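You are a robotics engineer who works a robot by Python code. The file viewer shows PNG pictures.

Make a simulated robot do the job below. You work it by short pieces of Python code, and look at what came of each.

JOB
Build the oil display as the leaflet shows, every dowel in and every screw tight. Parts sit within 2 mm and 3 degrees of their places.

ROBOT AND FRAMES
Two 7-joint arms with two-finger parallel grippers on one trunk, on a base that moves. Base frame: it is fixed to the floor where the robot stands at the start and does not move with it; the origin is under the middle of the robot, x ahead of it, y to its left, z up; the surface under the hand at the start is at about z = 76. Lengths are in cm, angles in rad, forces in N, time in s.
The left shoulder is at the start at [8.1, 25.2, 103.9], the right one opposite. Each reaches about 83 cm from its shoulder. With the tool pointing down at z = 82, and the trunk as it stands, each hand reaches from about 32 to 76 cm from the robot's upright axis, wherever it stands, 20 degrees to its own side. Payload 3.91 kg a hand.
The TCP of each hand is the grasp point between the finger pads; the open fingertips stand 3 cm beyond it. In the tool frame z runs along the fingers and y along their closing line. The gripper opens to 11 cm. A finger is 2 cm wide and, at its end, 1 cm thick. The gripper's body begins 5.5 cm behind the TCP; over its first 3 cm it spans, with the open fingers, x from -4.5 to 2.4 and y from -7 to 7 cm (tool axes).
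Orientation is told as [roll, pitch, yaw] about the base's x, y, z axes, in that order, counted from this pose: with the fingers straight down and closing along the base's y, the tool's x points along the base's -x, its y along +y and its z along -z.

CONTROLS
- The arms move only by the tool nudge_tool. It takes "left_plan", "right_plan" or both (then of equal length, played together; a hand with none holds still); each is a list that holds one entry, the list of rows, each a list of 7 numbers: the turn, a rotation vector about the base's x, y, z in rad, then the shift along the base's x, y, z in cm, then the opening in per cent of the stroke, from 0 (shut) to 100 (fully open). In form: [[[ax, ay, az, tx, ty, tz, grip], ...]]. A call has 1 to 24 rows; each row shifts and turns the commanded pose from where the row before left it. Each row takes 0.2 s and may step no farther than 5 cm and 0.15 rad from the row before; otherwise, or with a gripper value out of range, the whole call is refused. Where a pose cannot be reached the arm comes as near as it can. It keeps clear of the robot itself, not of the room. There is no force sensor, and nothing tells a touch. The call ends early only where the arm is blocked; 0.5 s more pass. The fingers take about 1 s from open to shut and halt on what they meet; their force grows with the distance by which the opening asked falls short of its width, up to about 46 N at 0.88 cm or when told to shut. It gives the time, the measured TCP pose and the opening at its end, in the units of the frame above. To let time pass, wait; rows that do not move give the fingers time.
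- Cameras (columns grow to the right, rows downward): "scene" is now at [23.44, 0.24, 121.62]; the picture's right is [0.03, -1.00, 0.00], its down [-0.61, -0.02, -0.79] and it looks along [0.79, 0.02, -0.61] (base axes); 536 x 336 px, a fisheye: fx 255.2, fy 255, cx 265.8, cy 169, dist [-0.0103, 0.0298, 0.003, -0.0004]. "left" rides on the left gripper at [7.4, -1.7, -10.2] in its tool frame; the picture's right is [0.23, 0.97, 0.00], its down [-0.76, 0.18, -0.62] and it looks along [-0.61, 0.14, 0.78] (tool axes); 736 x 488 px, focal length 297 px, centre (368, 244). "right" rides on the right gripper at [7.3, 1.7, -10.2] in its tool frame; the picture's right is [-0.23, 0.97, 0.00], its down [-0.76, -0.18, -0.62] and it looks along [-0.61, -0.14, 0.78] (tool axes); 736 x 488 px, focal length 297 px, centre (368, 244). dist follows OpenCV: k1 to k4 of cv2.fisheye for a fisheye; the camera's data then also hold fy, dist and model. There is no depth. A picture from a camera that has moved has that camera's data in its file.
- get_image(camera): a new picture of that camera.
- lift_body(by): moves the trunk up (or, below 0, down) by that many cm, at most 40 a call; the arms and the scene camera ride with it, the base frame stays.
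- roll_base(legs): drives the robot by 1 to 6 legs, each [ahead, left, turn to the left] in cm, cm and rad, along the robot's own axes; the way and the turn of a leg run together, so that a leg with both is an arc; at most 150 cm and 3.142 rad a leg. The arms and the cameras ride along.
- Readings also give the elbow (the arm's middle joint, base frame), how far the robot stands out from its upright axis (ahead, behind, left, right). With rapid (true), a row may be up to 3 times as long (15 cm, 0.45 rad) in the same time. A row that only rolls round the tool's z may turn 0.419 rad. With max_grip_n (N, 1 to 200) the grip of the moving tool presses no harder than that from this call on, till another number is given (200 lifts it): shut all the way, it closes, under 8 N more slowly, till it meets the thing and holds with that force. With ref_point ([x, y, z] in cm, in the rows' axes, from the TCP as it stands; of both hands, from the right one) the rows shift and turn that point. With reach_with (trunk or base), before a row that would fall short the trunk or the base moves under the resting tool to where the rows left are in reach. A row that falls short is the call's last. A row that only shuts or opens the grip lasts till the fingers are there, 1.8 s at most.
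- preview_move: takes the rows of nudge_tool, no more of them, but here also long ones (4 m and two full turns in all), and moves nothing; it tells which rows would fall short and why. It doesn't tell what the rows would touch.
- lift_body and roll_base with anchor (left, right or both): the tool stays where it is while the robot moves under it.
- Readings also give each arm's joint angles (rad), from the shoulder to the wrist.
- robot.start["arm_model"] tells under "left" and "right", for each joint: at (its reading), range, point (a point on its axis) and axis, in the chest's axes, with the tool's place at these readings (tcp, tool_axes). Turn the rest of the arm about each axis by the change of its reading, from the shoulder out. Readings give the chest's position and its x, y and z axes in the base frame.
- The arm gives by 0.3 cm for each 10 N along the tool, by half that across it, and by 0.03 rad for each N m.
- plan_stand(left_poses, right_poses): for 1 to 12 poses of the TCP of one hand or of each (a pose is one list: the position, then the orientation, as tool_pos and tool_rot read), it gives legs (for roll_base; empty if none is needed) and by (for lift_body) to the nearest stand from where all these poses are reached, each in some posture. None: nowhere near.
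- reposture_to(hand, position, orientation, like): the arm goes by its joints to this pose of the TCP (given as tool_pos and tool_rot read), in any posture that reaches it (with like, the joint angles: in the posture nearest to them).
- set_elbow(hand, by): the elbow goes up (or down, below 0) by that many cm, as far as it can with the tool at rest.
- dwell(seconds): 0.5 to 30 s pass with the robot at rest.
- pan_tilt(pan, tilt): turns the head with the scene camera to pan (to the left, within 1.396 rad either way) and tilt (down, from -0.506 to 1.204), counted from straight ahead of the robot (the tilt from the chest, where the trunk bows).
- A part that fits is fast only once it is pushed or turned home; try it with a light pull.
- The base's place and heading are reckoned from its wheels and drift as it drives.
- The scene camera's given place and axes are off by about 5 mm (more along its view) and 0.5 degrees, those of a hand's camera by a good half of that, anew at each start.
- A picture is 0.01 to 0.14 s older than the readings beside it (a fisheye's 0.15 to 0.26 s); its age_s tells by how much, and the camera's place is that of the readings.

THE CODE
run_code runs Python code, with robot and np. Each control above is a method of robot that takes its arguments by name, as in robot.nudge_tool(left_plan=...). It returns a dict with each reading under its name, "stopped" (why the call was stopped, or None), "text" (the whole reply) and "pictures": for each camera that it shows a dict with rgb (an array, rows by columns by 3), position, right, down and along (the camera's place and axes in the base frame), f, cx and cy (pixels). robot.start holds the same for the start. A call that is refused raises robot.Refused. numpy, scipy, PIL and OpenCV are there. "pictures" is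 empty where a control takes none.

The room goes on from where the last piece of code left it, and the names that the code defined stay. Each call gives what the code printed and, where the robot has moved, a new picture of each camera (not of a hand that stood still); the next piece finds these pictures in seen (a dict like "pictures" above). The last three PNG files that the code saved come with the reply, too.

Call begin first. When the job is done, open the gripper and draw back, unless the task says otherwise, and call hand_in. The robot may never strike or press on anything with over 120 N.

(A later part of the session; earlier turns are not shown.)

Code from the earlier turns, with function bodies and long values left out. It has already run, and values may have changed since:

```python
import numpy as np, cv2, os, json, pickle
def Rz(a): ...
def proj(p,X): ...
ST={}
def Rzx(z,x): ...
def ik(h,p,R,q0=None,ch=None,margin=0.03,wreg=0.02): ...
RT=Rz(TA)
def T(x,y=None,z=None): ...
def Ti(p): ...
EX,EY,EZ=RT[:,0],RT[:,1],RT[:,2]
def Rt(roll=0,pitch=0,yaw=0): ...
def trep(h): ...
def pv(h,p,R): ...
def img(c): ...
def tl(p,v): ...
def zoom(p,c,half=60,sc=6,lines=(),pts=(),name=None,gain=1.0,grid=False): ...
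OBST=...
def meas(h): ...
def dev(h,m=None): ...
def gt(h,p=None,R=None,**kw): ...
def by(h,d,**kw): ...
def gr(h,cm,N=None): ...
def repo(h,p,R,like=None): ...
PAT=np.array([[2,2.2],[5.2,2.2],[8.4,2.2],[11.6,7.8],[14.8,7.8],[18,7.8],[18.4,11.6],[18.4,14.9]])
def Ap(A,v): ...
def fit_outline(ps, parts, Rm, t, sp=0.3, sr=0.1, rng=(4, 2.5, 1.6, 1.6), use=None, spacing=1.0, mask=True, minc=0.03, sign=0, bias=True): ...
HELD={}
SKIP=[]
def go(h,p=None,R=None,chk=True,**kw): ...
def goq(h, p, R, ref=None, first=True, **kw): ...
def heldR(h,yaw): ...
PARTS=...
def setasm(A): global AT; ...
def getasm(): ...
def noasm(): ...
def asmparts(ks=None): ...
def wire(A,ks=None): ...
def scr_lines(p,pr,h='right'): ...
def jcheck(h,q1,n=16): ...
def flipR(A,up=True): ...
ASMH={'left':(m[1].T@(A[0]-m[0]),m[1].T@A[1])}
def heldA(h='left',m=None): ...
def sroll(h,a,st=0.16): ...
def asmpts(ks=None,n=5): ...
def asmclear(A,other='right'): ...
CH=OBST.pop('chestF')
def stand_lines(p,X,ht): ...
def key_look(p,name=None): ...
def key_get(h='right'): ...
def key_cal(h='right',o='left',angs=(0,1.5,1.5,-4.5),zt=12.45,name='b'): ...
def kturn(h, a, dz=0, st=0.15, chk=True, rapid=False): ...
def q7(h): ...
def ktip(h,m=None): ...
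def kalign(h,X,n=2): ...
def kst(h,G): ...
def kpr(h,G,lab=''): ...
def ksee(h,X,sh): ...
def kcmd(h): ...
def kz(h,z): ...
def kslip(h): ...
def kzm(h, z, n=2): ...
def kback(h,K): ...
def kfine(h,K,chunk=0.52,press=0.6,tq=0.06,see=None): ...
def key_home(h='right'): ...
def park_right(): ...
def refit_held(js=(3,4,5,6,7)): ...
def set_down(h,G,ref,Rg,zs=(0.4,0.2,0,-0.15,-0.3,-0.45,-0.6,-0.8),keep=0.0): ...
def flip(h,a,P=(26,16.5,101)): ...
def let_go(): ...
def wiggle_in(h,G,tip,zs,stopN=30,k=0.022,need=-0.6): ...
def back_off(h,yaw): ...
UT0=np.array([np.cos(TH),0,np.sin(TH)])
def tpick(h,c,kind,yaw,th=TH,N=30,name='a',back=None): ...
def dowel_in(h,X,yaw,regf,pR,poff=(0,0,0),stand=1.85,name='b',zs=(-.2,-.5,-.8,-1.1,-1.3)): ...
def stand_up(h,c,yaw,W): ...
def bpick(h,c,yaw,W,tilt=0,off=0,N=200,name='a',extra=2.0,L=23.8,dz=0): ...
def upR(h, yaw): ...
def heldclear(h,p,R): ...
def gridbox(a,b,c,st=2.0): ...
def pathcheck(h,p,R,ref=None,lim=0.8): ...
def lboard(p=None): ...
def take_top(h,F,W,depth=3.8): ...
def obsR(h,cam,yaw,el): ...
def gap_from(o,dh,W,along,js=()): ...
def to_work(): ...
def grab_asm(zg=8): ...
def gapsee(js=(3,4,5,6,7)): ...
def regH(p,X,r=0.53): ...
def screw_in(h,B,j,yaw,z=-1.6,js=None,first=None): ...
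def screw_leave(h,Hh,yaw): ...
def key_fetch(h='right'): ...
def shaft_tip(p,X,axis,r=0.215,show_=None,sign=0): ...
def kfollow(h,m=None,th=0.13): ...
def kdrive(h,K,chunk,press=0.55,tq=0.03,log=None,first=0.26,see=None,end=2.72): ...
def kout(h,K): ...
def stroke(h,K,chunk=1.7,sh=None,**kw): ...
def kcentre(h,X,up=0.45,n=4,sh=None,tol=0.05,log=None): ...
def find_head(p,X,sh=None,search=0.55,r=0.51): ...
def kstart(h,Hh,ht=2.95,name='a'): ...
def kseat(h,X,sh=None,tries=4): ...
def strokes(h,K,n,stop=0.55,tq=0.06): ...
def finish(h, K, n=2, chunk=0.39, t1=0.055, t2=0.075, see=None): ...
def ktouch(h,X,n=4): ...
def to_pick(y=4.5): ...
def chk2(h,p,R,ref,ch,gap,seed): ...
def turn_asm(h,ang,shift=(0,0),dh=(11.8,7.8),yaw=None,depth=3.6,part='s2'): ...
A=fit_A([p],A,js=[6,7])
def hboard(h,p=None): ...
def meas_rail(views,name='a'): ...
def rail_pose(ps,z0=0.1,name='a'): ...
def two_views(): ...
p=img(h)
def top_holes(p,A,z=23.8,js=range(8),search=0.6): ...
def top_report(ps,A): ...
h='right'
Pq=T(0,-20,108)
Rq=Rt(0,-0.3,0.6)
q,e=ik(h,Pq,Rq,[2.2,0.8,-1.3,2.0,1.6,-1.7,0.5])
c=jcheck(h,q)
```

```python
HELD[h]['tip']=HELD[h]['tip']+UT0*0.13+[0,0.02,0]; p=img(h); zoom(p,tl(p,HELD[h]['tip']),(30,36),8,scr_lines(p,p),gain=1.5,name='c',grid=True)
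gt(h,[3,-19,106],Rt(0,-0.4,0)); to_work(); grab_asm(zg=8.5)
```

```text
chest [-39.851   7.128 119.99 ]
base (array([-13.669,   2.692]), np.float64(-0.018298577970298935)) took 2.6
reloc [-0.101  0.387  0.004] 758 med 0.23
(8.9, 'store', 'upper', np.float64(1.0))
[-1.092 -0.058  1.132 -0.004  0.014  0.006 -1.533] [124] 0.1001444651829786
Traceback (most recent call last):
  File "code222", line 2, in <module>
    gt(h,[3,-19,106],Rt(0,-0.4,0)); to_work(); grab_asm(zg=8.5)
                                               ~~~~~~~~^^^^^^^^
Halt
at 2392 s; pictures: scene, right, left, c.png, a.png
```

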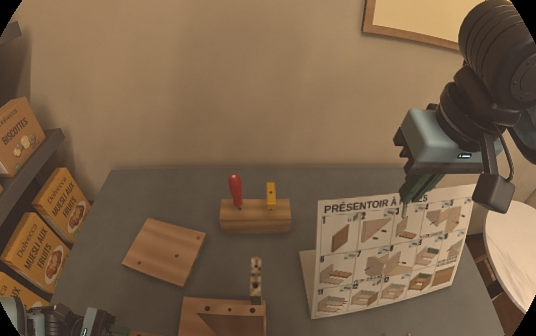

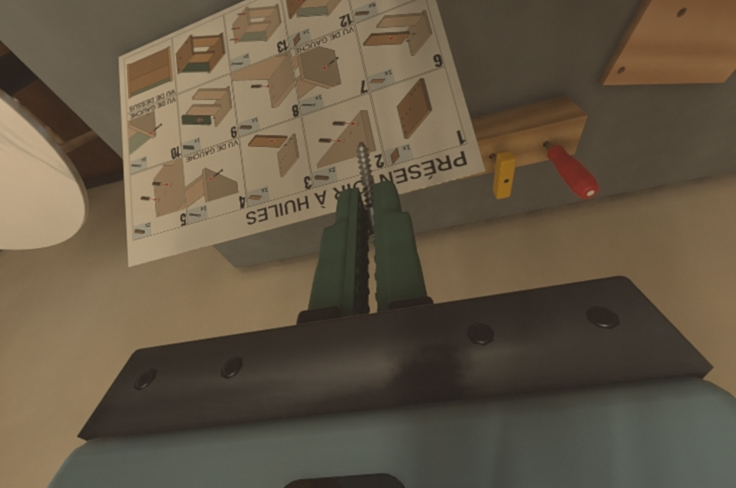

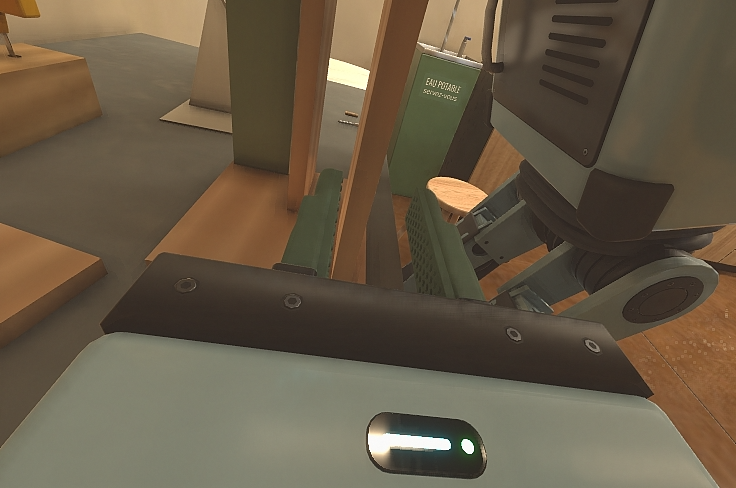

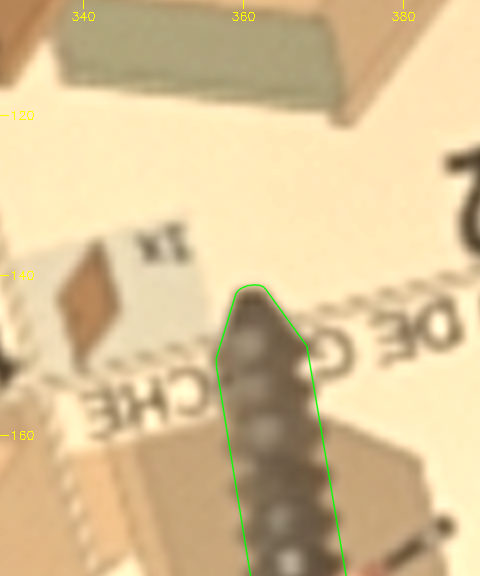

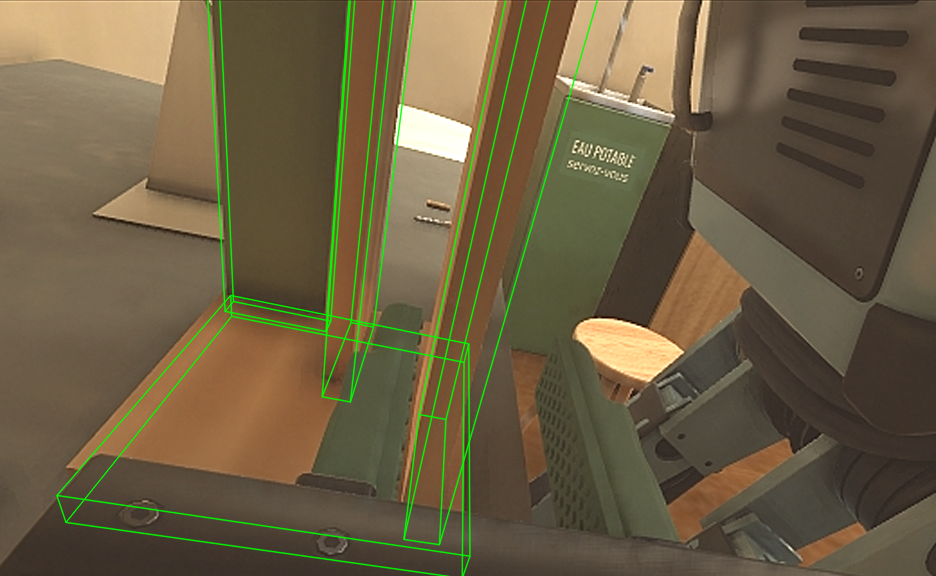

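```python
import time
import os,re,glob
os.chdir('/workdir/runs/start0') if os.path.exists('/workdir/runs/start0') else None
files=['helpers.py']+['h%d.py'%i for i in range(2,40) if os.path.exists('h%d.py'%i)]
def src(name):
    out=None
    for fn in files:
        s=open(fn).read()
        for m in re.finditer(r'^def %s\(.*?(?=^\S|\Z)'%name,s,re.S|re.M):
            out=(fn,m.group(0))
    if out: print('#',out[0]); print(out[1].rstrip())
    else: print('# no',name)
for n in ['grab_asm','flip','set_down','let_go','flipR','heldA','setasm','noasm','asmclear']: src(n)
```

```text
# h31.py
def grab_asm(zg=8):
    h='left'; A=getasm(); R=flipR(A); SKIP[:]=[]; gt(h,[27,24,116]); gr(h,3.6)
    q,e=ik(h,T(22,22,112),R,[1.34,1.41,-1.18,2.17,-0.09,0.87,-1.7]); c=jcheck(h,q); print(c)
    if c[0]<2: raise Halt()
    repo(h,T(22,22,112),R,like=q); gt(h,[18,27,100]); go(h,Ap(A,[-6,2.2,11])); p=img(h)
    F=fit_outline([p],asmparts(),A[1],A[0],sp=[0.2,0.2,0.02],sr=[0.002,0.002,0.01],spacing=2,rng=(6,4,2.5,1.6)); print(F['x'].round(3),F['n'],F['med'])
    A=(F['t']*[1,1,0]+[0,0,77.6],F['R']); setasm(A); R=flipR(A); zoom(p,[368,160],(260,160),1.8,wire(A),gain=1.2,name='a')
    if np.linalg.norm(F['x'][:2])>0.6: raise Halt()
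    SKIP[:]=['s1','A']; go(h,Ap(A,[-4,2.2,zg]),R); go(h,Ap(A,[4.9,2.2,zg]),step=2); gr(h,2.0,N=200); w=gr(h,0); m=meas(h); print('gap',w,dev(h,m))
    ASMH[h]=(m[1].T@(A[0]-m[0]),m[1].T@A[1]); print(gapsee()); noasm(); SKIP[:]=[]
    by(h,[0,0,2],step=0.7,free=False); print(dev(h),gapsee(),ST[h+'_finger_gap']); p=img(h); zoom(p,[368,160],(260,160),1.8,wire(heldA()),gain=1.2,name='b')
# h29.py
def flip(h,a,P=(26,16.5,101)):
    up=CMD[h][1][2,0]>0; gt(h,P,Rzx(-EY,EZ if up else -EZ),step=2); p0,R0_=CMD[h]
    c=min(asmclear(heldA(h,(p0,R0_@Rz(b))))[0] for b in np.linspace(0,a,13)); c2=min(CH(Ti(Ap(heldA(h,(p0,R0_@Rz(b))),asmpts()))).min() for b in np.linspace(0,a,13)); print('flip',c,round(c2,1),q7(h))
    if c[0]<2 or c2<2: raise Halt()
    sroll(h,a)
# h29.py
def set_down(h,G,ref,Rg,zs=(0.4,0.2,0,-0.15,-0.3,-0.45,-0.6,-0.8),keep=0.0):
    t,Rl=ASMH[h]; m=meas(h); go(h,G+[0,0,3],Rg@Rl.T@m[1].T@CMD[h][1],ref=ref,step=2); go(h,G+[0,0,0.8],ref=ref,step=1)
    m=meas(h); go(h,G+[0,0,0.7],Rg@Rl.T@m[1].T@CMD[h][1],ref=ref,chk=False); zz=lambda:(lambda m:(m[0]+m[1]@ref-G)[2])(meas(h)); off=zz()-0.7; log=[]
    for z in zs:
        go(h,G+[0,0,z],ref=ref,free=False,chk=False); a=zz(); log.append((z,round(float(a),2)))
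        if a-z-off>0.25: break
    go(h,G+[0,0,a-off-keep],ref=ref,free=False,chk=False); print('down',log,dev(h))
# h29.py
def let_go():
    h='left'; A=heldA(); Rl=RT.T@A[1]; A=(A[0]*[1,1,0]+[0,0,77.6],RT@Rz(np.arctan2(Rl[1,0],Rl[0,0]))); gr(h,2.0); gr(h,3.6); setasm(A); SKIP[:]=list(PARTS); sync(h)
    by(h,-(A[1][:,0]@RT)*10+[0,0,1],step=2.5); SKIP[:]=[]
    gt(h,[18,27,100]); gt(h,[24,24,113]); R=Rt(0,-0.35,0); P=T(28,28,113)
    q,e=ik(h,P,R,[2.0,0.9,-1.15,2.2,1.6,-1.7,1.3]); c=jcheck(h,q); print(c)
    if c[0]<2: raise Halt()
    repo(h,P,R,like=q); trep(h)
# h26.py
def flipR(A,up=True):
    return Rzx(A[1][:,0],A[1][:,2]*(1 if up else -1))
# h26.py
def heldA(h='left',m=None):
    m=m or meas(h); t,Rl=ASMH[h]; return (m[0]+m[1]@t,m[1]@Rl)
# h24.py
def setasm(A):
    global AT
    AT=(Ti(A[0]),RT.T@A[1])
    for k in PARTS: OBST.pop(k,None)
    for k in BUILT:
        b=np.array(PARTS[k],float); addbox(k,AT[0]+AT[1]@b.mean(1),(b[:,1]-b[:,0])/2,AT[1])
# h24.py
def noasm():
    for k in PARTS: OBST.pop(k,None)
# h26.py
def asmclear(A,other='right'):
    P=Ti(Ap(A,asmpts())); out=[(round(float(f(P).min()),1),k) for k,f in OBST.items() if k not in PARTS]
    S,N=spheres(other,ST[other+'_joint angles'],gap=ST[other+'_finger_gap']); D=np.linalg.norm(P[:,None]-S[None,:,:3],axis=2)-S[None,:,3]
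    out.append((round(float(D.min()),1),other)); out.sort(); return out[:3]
at 2392 s; pictures: none, as the robot has not moved
```

```python
for n in ['fit_outline','zoom','wire','asmparts','gapsee','top_holes']: src(n)
setasm((T(6.06,22.04,77.6),RT@Rz(-np.pi/2)))
A=getasm(); p=img('left'); zoom(p,[368,200],(330,200),1.6,wire(A),gain=1.2,name='a')
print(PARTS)
```

```text
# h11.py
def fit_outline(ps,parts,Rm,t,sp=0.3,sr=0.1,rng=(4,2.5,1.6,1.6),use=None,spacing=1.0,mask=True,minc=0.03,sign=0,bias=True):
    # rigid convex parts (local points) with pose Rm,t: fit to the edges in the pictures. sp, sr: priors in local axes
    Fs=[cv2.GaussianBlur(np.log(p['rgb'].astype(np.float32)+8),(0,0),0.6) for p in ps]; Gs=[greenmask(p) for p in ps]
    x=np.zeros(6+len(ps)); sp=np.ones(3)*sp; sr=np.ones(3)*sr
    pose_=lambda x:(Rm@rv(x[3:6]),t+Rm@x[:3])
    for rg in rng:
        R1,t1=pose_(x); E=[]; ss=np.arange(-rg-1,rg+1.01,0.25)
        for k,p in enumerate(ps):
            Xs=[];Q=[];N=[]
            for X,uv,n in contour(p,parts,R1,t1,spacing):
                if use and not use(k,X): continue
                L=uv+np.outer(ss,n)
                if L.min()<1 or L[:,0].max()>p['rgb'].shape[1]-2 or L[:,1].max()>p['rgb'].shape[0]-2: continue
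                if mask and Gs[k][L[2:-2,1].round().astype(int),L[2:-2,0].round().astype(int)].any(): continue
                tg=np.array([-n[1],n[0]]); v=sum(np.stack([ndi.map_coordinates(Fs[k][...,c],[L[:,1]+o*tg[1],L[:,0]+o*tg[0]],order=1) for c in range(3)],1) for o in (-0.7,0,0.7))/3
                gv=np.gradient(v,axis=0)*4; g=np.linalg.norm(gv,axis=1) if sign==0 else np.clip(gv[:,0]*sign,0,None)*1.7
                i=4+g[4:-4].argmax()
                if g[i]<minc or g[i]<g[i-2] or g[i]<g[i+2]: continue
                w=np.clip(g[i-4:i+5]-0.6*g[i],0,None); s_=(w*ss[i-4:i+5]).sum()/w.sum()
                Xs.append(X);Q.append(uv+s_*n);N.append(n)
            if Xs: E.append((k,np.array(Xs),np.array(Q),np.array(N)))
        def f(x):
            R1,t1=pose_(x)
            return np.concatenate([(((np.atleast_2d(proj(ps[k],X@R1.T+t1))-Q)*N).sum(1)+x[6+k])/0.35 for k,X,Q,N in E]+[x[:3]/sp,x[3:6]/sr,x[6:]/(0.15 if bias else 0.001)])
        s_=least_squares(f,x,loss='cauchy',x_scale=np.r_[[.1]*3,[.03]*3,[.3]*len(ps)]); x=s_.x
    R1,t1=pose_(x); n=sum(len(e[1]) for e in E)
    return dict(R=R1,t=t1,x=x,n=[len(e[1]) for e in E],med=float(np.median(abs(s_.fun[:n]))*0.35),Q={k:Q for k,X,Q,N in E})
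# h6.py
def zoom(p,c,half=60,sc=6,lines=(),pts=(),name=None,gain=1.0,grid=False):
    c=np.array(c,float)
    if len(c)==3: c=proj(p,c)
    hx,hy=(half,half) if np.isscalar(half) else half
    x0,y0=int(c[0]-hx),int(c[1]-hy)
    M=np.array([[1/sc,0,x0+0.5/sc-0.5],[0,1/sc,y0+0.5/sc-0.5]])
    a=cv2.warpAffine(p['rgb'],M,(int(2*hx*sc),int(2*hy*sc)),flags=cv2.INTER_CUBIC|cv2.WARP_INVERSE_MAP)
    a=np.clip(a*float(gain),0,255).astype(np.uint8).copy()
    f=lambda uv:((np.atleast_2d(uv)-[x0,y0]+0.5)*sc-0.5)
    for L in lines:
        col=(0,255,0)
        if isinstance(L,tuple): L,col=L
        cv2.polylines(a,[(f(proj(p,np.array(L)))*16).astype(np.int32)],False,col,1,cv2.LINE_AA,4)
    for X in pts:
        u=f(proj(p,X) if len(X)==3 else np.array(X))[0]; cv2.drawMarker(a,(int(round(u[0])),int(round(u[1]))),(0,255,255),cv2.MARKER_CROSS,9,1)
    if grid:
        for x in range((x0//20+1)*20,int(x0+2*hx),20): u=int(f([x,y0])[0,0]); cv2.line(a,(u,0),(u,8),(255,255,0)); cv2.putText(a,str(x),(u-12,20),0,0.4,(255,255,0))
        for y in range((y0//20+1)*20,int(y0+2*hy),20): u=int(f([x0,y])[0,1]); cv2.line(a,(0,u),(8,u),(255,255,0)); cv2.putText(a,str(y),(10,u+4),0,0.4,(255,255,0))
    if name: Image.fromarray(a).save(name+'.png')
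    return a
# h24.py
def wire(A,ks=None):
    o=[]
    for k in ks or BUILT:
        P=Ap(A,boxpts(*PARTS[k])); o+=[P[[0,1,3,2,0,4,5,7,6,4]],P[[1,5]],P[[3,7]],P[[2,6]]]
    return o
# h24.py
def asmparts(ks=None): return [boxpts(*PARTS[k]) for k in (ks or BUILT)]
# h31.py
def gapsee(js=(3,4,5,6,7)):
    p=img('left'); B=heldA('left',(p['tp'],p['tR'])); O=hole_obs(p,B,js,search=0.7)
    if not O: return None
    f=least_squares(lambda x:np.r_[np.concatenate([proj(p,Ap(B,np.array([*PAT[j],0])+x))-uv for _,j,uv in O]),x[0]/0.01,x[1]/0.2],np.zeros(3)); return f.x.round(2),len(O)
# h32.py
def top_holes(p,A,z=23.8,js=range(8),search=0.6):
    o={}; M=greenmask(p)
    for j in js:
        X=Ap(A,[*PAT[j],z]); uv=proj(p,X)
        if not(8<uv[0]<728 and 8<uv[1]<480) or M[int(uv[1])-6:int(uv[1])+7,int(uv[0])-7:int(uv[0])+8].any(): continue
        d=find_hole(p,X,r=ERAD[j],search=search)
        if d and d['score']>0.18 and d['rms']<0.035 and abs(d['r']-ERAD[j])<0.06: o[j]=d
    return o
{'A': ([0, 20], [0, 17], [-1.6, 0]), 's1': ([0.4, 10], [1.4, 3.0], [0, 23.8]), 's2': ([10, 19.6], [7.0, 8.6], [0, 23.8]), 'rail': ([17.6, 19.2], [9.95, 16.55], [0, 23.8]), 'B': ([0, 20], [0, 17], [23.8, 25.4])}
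at 2392 s; pictures: a.png
```

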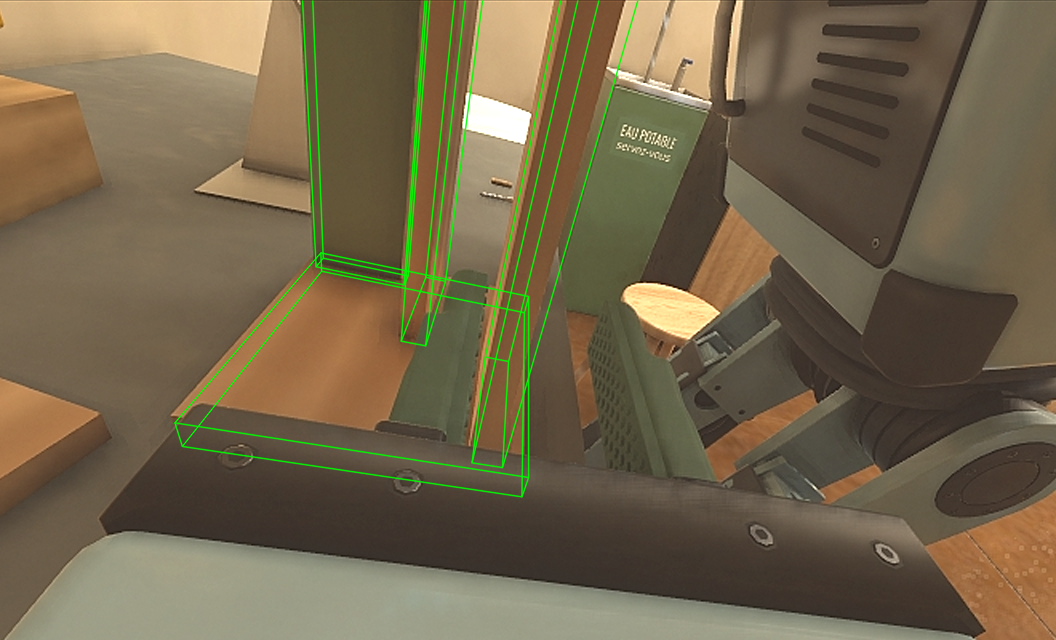

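```python
for rg in [(3,2,1.6,1.6),(4,2.5,1.6,1.6)]:
    F=fit_outline([p],asmparts(),A[1],A[0],sp=[0.15,0.15,0.01],sr=[0.002,0.002,0.01],spacing=1.5,rng=rg); print(F['x'].round(3),F['n'],F['med'])
A2=(F['t']*[1,1,0]+[0,0,77.6],F['R']); print(Ti(A2[0]))
zoom(p,[320,160],(150,160),3,wire(A2),gain=1.2,name='a'); zoom(p,[320,160],(150,160),3,gain=1.2,name='b')
```

```text
[-1.047 -0.068  1.109 -0.004  0.012  0.    -1.585] [334] 0.1283559251877746
[-1.058 -0.068  1.127 -0.004  0.014  0.    -1.581] [328] 0.13270122732702502
[ 5.992 23.098 77.6  ]
at 2392 s; pictures: a.png, b.png
```

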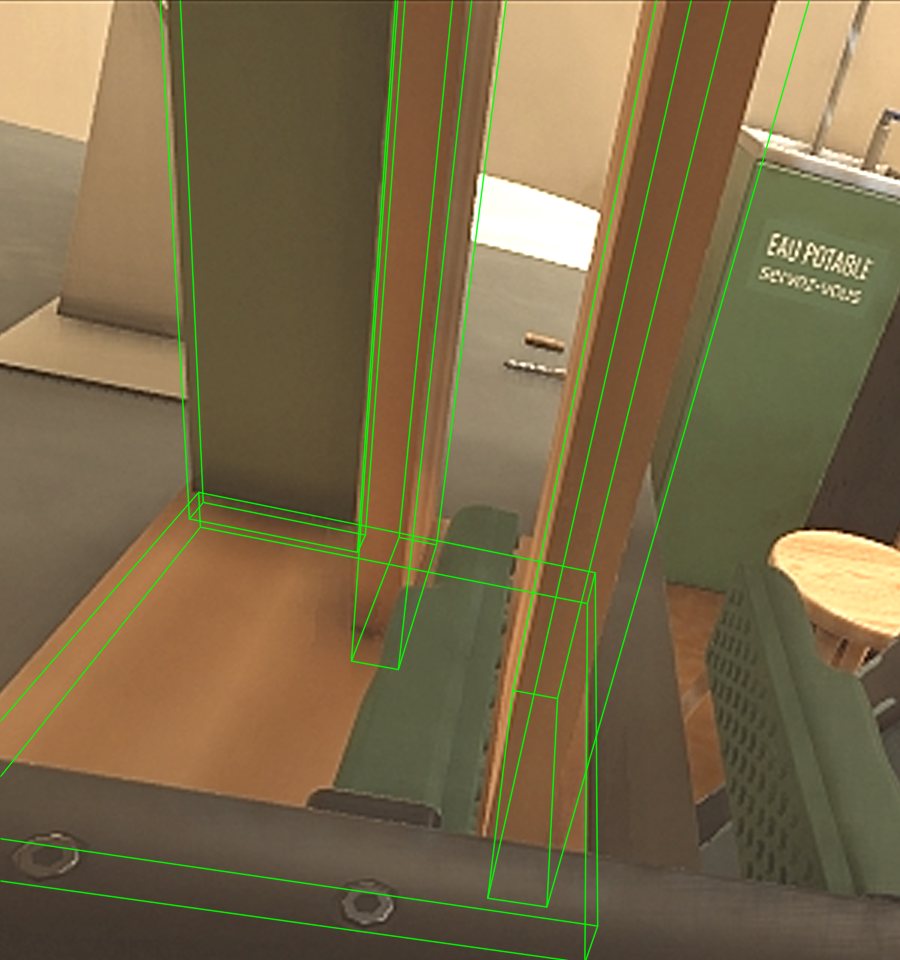

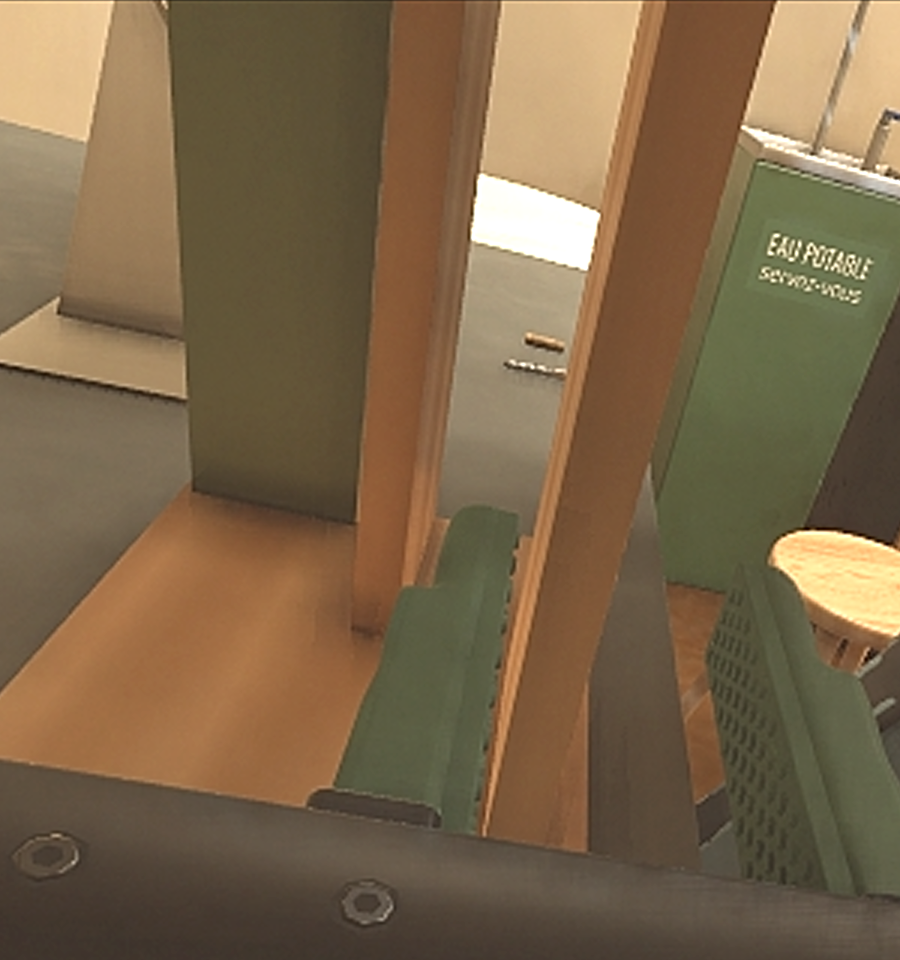

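```python
A0=(T(6.34,22.04,77.6),RT@Rz(-np.pi/2))
F=fit_outline([p],asmparts(),A0[1],A0[0],sp=[0.15,0.15,0.01],sr=[0.002,0.002,0.01],spacing=1.5,rng=(2.5,1.6,1.6)); print(F['x'].round(3),F['n'],F['med'])
A2=(F['t']*[1,1,0]+[0,0,77.6],F['R']); print(Ti(A2[0]))
zoom(p,[320,160],(150,160),3,wire(A0),gain=1.2,name='a');zoom(p,[320,160],(150,160),3,wire(A2),gain=1.2,name='b')
```

```text
[ 0.2    0.017  0.187 -0.     0.003 -0.003 -0.045] [623] 0.1385481588392009
[ 6.357 21.84  77.6  ]
at 2392 s; pictures: a.png, b.png
```

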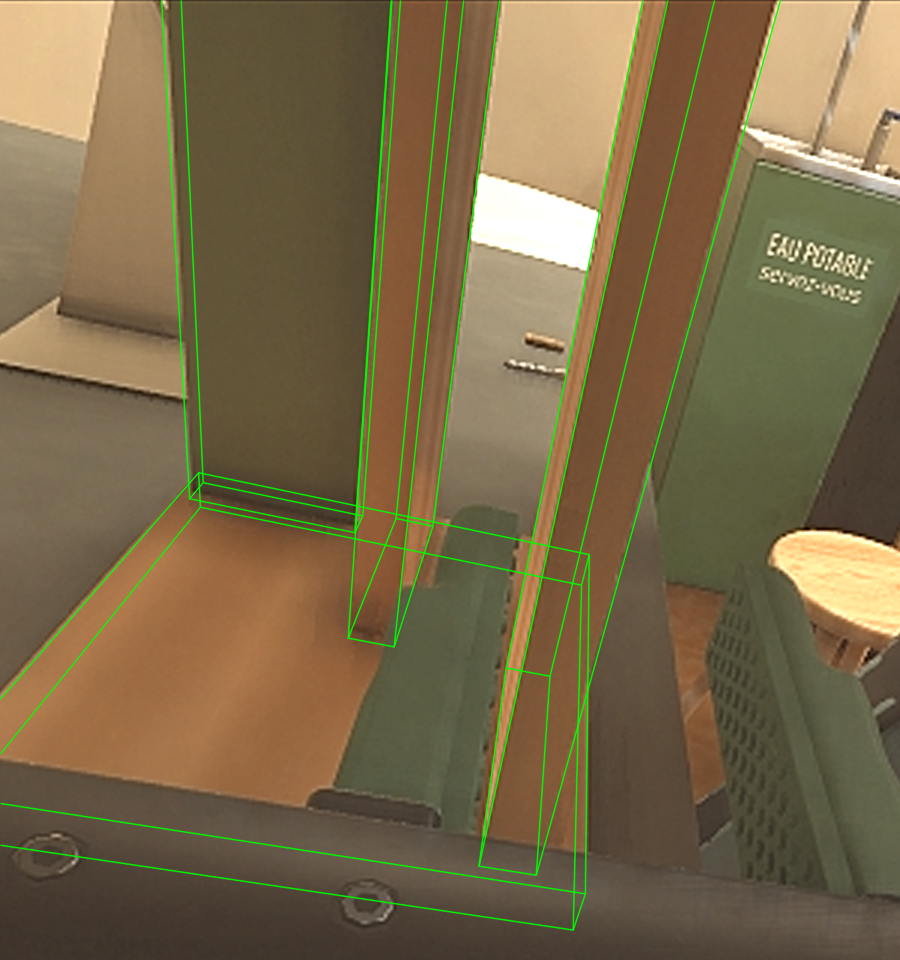

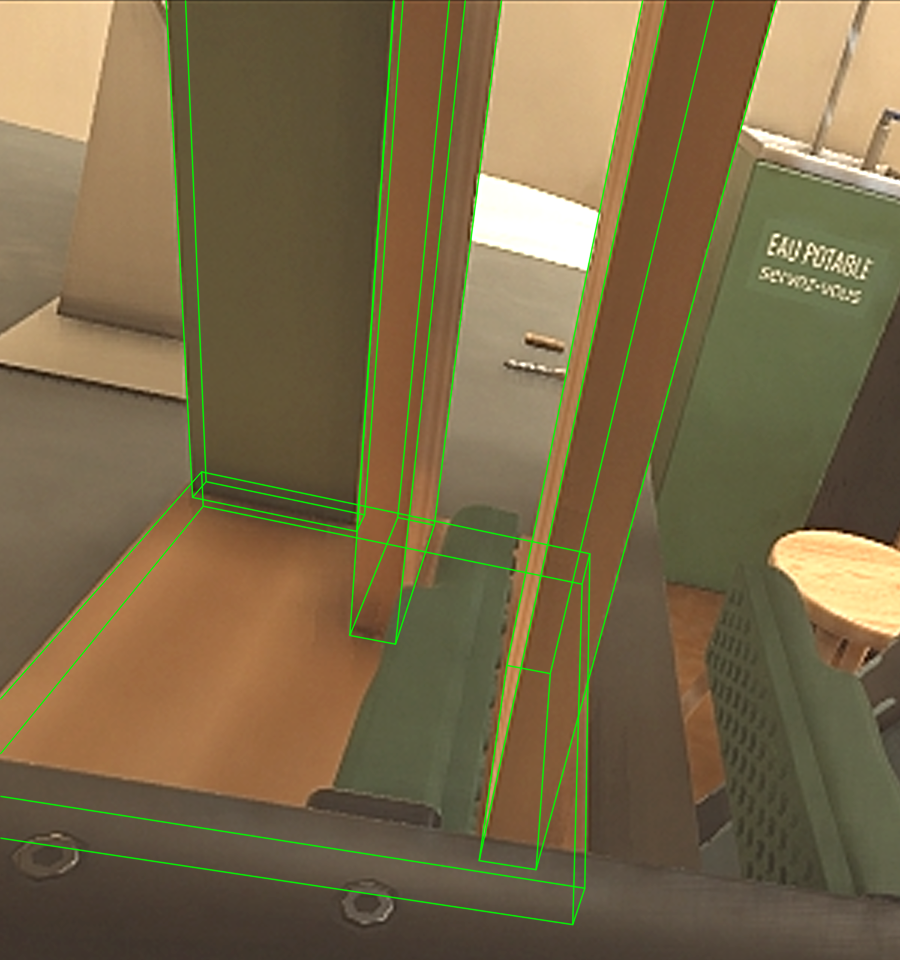

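```python
h='left'; setasm(A2); A=getasm(); R=flipR(A); zg=8.5
SKIP[:]=['s1','A']; go(h,Ap(A,[-4,2.2,zg]),R); go(h,Ap(A,[4.9,2.2,zg]),step=2); gr(h,2.0,N=200); w=gr(h,0); m=meas(h); print('gap',w,dev(h,m))
ASMH[h]=(m[1].T@(A[0]-m[0]),m[1].T@A[1]); noasm(); SKIP[:]=[]
by(h,[0,0,2],step=0.7,free=False); print(dev(h),ST[h+'_finger_gap']); p=img(h); zoom(p,[368,160],(260,160),1.8,wire(heldA()),gain=1.2,name='b')
```

```text
gap 1.59 (array([-0.108, -0.053, -0.056]), array([-0.001,  0.001, -0.002]))
(array([-0.078, -0.021, -0.04 ]), array([0.013, 0.011, 0.002])) 1.59
at 2396 s; pictures: scene, left, b.png
```

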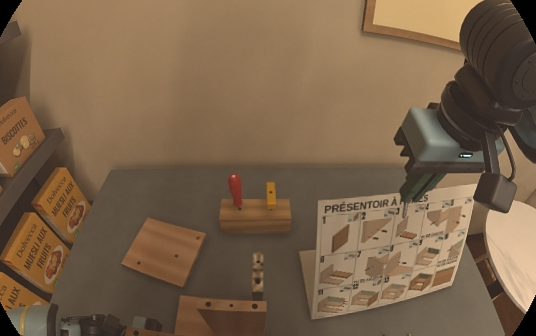

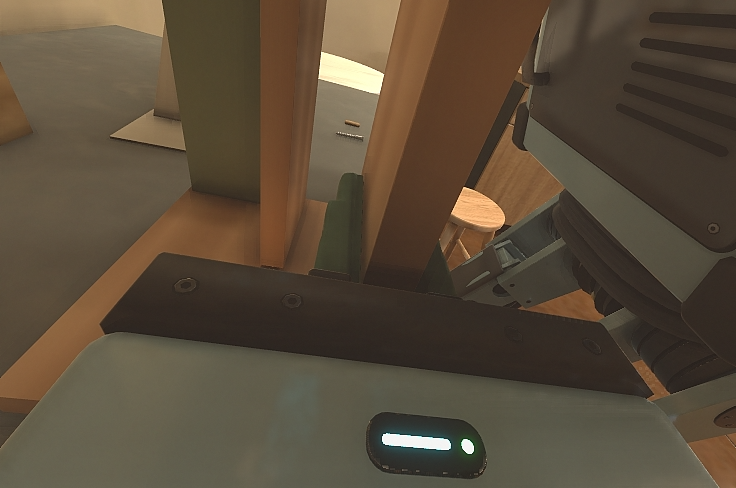

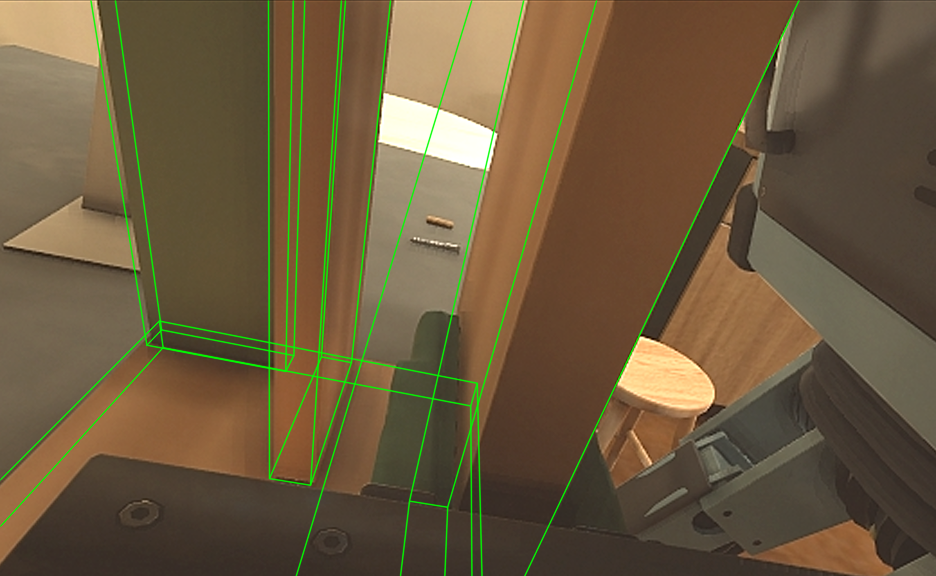

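```python
h='left'
def flipchk(P,a=-np.pi):
    p0=T(*P); R0_=Rzx(-EY,EZ)
    c=min(asmclear(heldA(h,(p0,R0_@Rz(b))))[0] for b in np.linspace(0,a,25)); c2=min(CH(Ti(Ap(heldA(h,(p0,R0_@Rz(b))),asmpts()))).min() for b in np.linspace(0,a,25))
    return c,round(c2,1)
src('asmpts')
for P in [(25.5,17,102),(25.5,17,104),(27,17,102),(24,17,102),(25.5,19,103)]: print(P,flipchk(P))
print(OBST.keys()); trep('left'); trep('right')
```

```text
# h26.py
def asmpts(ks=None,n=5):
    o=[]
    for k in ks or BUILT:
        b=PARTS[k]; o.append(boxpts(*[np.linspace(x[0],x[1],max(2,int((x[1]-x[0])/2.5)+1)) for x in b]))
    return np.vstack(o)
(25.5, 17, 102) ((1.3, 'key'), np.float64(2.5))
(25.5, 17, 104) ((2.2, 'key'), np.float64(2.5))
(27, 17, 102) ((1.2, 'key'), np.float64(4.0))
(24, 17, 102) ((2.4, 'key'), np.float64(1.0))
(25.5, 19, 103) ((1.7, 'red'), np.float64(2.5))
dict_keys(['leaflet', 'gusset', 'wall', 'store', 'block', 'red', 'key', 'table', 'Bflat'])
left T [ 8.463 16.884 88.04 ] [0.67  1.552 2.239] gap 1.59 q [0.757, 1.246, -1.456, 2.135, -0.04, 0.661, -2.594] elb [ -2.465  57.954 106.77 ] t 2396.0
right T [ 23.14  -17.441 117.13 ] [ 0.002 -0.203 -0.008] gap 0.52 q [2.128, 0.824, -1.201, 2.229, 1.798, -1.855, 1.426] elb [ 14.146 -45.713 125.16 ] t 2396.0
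at 2396 s; pictures: none, as the robot has not moved
```

```python
h='left'; print(flipchk((25.5,17,104.5)))
gt(h,[13,17,92],step=2); flip(h,-np.pi,P=(25.5,17,104.5)); print(dev(h),ST['left_finger_gap']); trep(h)
p=img(h); zoom(p,[368,160],(260,160),1.8,wire(heldA(),['A','s2','rail']),gain=1.2,name='b')
```

```text
((2.6, 'key'), np.float64(2.5))
flip (2.6, 'key') 2.5 -1.913
(array([ 0.007, -0.014, -0.136]), array([ 0.003, -0.009, -0.001])) 1.59
left T [ 25.508  16.958 104.38 ] [ 1.299 -1.561 -2.871] gap 1.59 q [1.925, 1.178, -2.058, 2.066, 0.286, 0.724, 0.89] elb [  7.172  56.834 118.18 ] t 2404.7
at 2405 s; pictures: scene, left, b.png
```

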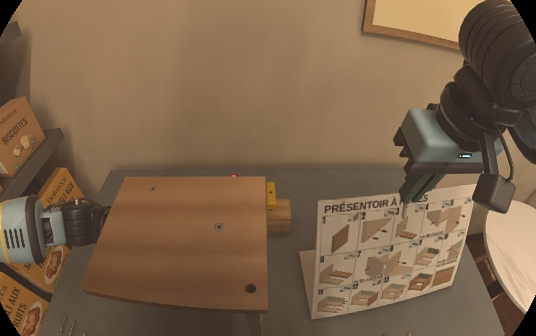

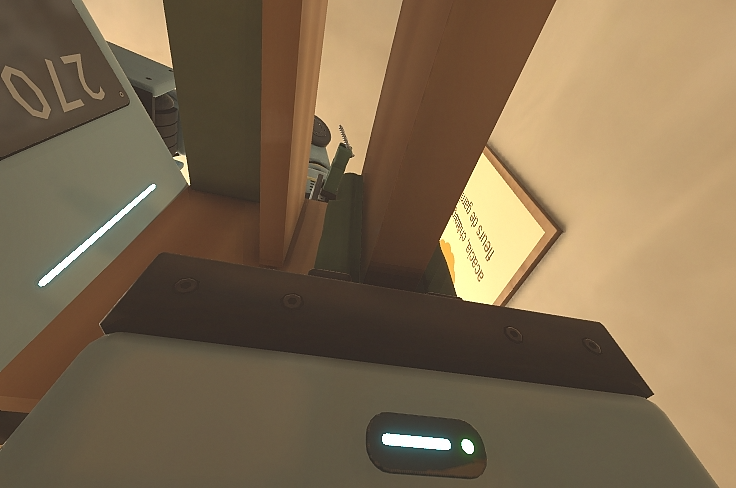

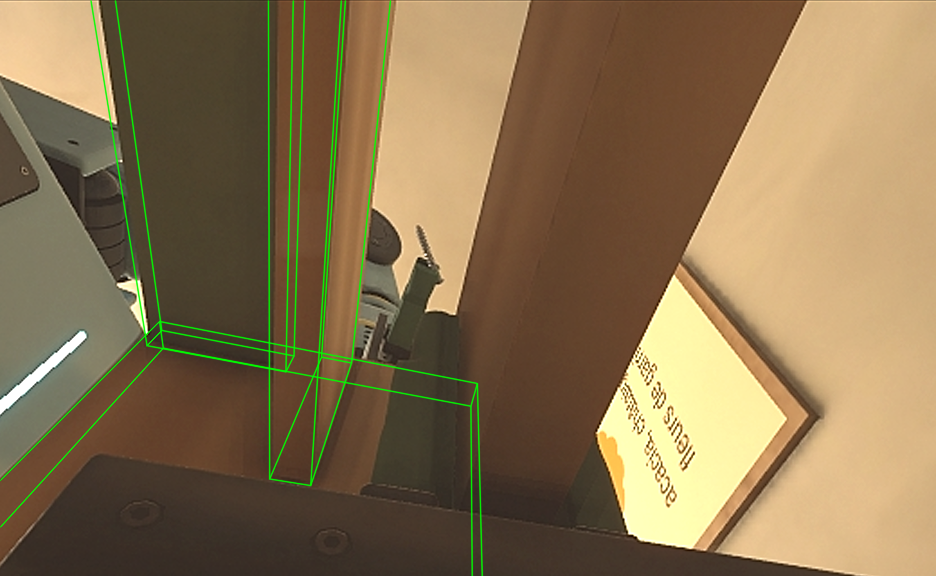

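```python
h='left'; t,Rl=ASMH[h]; foot=t+Rl@np.array([5.2,2.2,23.8]); RgF=RT@np.array([[0,-1,0],[-1,0,0],[0,0,-1.]])
G=T(32.5,13,76)
# clearance at the goal
Bg=(G-RgF@np.array([5.2,2.2,23.8]),RgF); print(asmclear(Bg),Ti(Ap(Bg,[*PAT[7],-1.6])))
set_down(h,G,foot,RgF,keep=0.25); B=heldA(); print(Ti(B[0]),(RT.T@B[1]).round(3)); setasm(B)
for n in ['screw_in','screw_leave','key_fetch']: src(n)
```

```text
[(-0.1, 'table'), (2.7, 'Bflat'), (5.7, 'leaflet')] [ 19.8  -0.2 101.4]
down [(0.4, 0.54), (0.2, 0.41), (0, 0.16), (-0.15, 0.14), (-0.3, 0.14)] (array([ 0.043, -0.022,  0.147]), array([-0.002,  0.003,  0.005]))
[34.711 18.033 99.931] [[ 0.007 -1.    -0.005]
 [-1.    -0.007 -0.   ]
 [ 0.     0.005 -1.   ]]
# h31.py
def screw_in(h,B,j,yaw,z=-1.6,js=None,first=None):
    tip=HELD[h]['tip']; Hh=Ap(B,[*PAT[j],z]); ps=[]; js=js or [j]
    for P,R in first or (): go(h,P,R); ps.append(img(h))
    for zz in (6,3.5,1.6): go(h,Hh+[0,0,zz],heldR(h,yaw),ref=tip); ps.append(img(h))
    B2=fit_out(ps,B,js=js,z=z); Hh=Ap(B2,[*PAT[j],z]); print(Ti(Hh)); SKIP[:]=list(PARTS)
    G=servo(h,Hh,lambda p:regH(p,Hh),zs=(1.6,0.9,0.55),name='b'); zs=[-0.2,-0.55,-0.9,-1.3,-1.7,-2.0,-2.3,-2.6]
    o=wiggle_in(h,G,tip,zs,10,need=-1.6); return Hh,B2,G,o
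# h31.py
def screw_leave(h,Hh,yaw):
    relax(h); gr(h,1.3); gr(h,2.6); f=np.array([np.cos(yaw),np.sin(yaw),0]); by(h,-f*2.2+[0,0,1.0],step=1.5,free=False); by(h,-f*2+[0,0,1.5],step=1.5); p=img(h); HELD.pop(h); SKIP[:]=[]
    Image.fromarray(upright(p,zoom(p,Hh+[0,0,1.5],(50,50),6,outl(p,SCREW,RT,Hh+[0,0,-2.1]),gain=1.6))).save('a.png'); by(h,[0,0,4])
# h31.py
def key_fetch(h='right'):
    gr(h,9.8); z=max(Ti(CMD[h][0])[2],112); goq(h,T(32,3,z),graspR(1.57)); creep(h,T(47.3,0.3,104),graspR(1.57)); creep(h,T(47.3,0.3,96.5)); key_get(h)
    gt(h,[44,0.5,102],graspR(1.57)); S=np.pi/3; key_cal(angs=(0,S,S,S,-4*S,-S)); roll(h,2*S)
at 2412 s; pictures: scene, left
```

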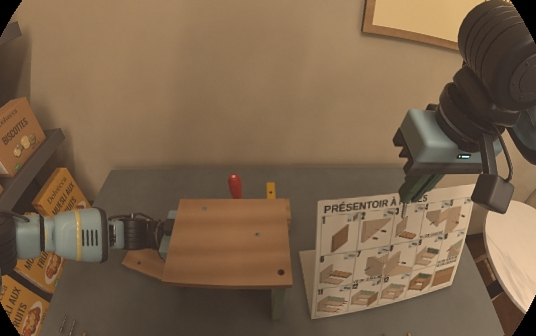

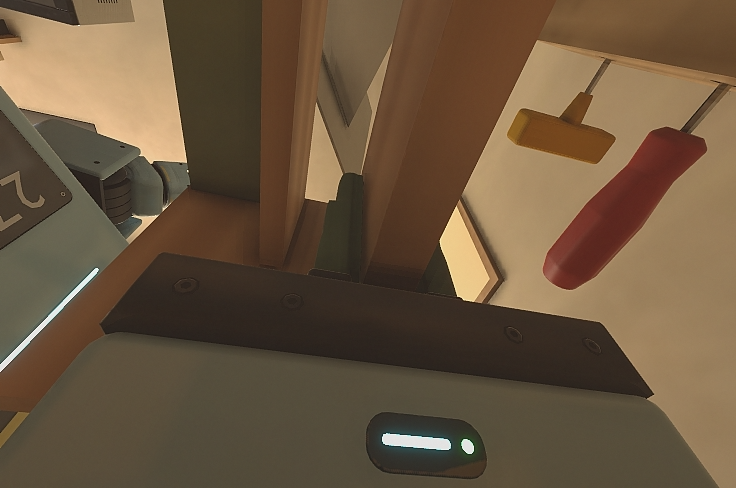

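```python
for n in ['heldR','go','chk2','best_ik','ik','clear','mutual','wiggle_in','servo','fit_out']: src(n)
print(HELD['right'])
```

```text
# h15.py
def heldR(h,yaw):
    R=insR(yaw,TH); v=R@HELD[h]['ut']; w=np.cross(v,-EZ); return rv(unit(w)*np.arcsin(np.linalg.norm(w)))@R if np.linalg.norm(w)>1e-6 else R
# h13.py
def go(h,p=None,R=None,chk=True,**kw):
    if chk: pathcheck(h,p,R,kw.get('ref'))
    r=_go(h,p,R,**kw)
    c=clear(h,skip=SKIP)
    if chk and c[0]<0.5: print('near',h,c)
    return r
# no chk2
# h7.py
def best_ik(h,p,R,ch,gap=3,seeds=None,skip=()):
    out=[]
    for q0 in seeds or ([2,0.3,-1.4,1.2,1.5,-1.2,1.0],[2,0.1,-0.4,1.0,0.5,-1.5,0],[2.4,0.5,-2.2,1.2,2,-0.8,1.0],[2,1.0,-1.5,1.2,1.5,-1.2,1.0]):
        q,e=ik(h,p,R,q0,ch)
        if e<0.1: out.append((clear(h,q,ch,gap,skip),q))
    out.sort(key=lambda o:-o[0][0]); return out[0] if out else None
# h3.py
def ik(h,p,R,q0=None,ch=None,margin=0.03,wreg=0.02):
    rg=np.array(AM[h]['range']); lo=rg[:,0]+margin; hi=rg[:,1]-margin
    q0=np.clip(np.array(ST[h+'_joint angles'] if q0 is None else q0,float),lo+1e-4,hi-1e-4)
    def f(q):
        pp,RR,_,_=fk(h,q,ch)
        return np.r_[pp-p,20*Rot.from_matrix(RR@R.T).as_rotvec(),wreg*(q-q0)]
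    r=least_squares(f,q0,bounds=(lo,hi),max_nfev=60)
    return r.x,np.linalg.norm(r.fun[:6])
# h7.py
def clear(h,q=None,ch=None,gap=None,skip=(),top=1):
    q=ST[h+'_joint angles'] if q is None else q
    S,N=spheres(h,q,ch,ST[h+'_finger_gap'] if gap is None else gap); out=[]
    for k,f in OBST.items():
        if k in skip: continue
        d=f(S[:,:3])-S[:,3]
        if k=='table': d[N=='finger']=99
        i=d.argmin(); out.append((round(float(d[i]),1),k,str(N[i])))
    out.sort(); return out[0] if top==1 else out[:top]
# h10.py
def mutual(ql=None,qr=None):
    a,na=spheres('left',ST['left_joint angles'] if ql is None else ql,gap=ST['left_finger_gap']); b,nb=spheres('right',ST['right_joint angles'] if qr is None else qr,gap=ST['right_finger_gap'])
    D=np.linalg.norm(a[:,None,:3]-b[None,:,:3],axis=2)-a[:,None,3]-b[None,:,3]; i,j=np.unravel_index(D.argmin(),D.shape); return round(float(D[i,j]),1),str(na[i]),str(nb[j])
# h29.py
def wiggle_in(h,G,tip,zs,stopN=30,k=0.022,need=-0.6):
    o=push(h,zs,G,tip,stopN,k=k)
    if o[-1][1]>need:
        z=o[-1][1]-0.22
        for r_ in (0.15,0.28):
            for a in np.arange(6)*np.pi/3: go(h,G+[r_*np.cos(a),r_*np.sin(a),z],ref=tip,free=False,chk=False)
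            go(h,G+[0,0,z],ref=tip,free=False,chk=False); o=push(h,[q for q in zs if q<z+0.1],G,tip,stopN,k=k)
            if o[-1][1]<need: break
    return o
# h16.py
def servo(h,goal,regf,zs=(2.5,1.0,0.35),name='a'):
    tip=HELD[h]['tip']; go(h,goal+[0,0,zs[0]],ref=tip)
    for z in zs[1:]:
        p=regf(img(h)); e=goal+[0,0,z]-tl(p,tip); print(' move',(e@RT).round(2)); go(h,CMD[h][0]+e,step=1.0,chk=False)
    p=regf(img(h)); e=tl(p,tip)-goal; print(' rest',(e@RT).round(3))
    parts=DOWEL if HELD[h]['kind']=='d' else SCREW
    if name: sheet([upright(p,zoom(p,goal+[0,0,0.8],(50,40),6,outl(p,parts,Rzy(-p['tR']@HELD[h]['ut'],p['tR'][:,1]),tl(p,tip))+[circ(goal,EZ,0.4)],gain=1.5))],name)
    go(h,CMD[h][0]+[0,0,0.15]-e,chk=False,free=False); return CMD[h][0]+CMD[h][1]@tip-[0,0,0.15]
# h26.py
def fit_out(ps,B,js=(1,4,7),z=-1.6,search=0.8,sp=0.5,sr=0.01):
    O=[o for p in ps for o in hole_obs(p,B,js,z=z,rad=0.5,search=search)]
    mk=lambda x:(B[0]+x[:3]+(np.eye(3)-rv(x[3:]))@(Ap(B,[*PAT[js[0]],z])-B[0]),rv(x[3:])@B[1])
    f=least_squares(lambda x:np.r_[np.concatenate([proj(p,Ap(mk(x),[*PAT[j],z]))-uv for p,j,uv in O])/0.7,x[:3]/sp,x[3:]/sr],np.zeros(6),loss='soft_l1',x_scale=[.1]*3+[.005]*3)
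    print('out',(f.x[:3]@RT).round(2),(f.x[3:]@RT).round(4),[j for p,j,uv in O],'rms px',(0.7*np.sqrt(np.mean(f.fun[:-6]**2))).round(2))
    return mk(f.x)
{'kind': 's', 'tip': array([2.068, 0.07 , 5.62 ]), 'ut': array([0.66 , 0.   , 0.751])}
at 2412 s; pictures: none, as the robot has not moved
```

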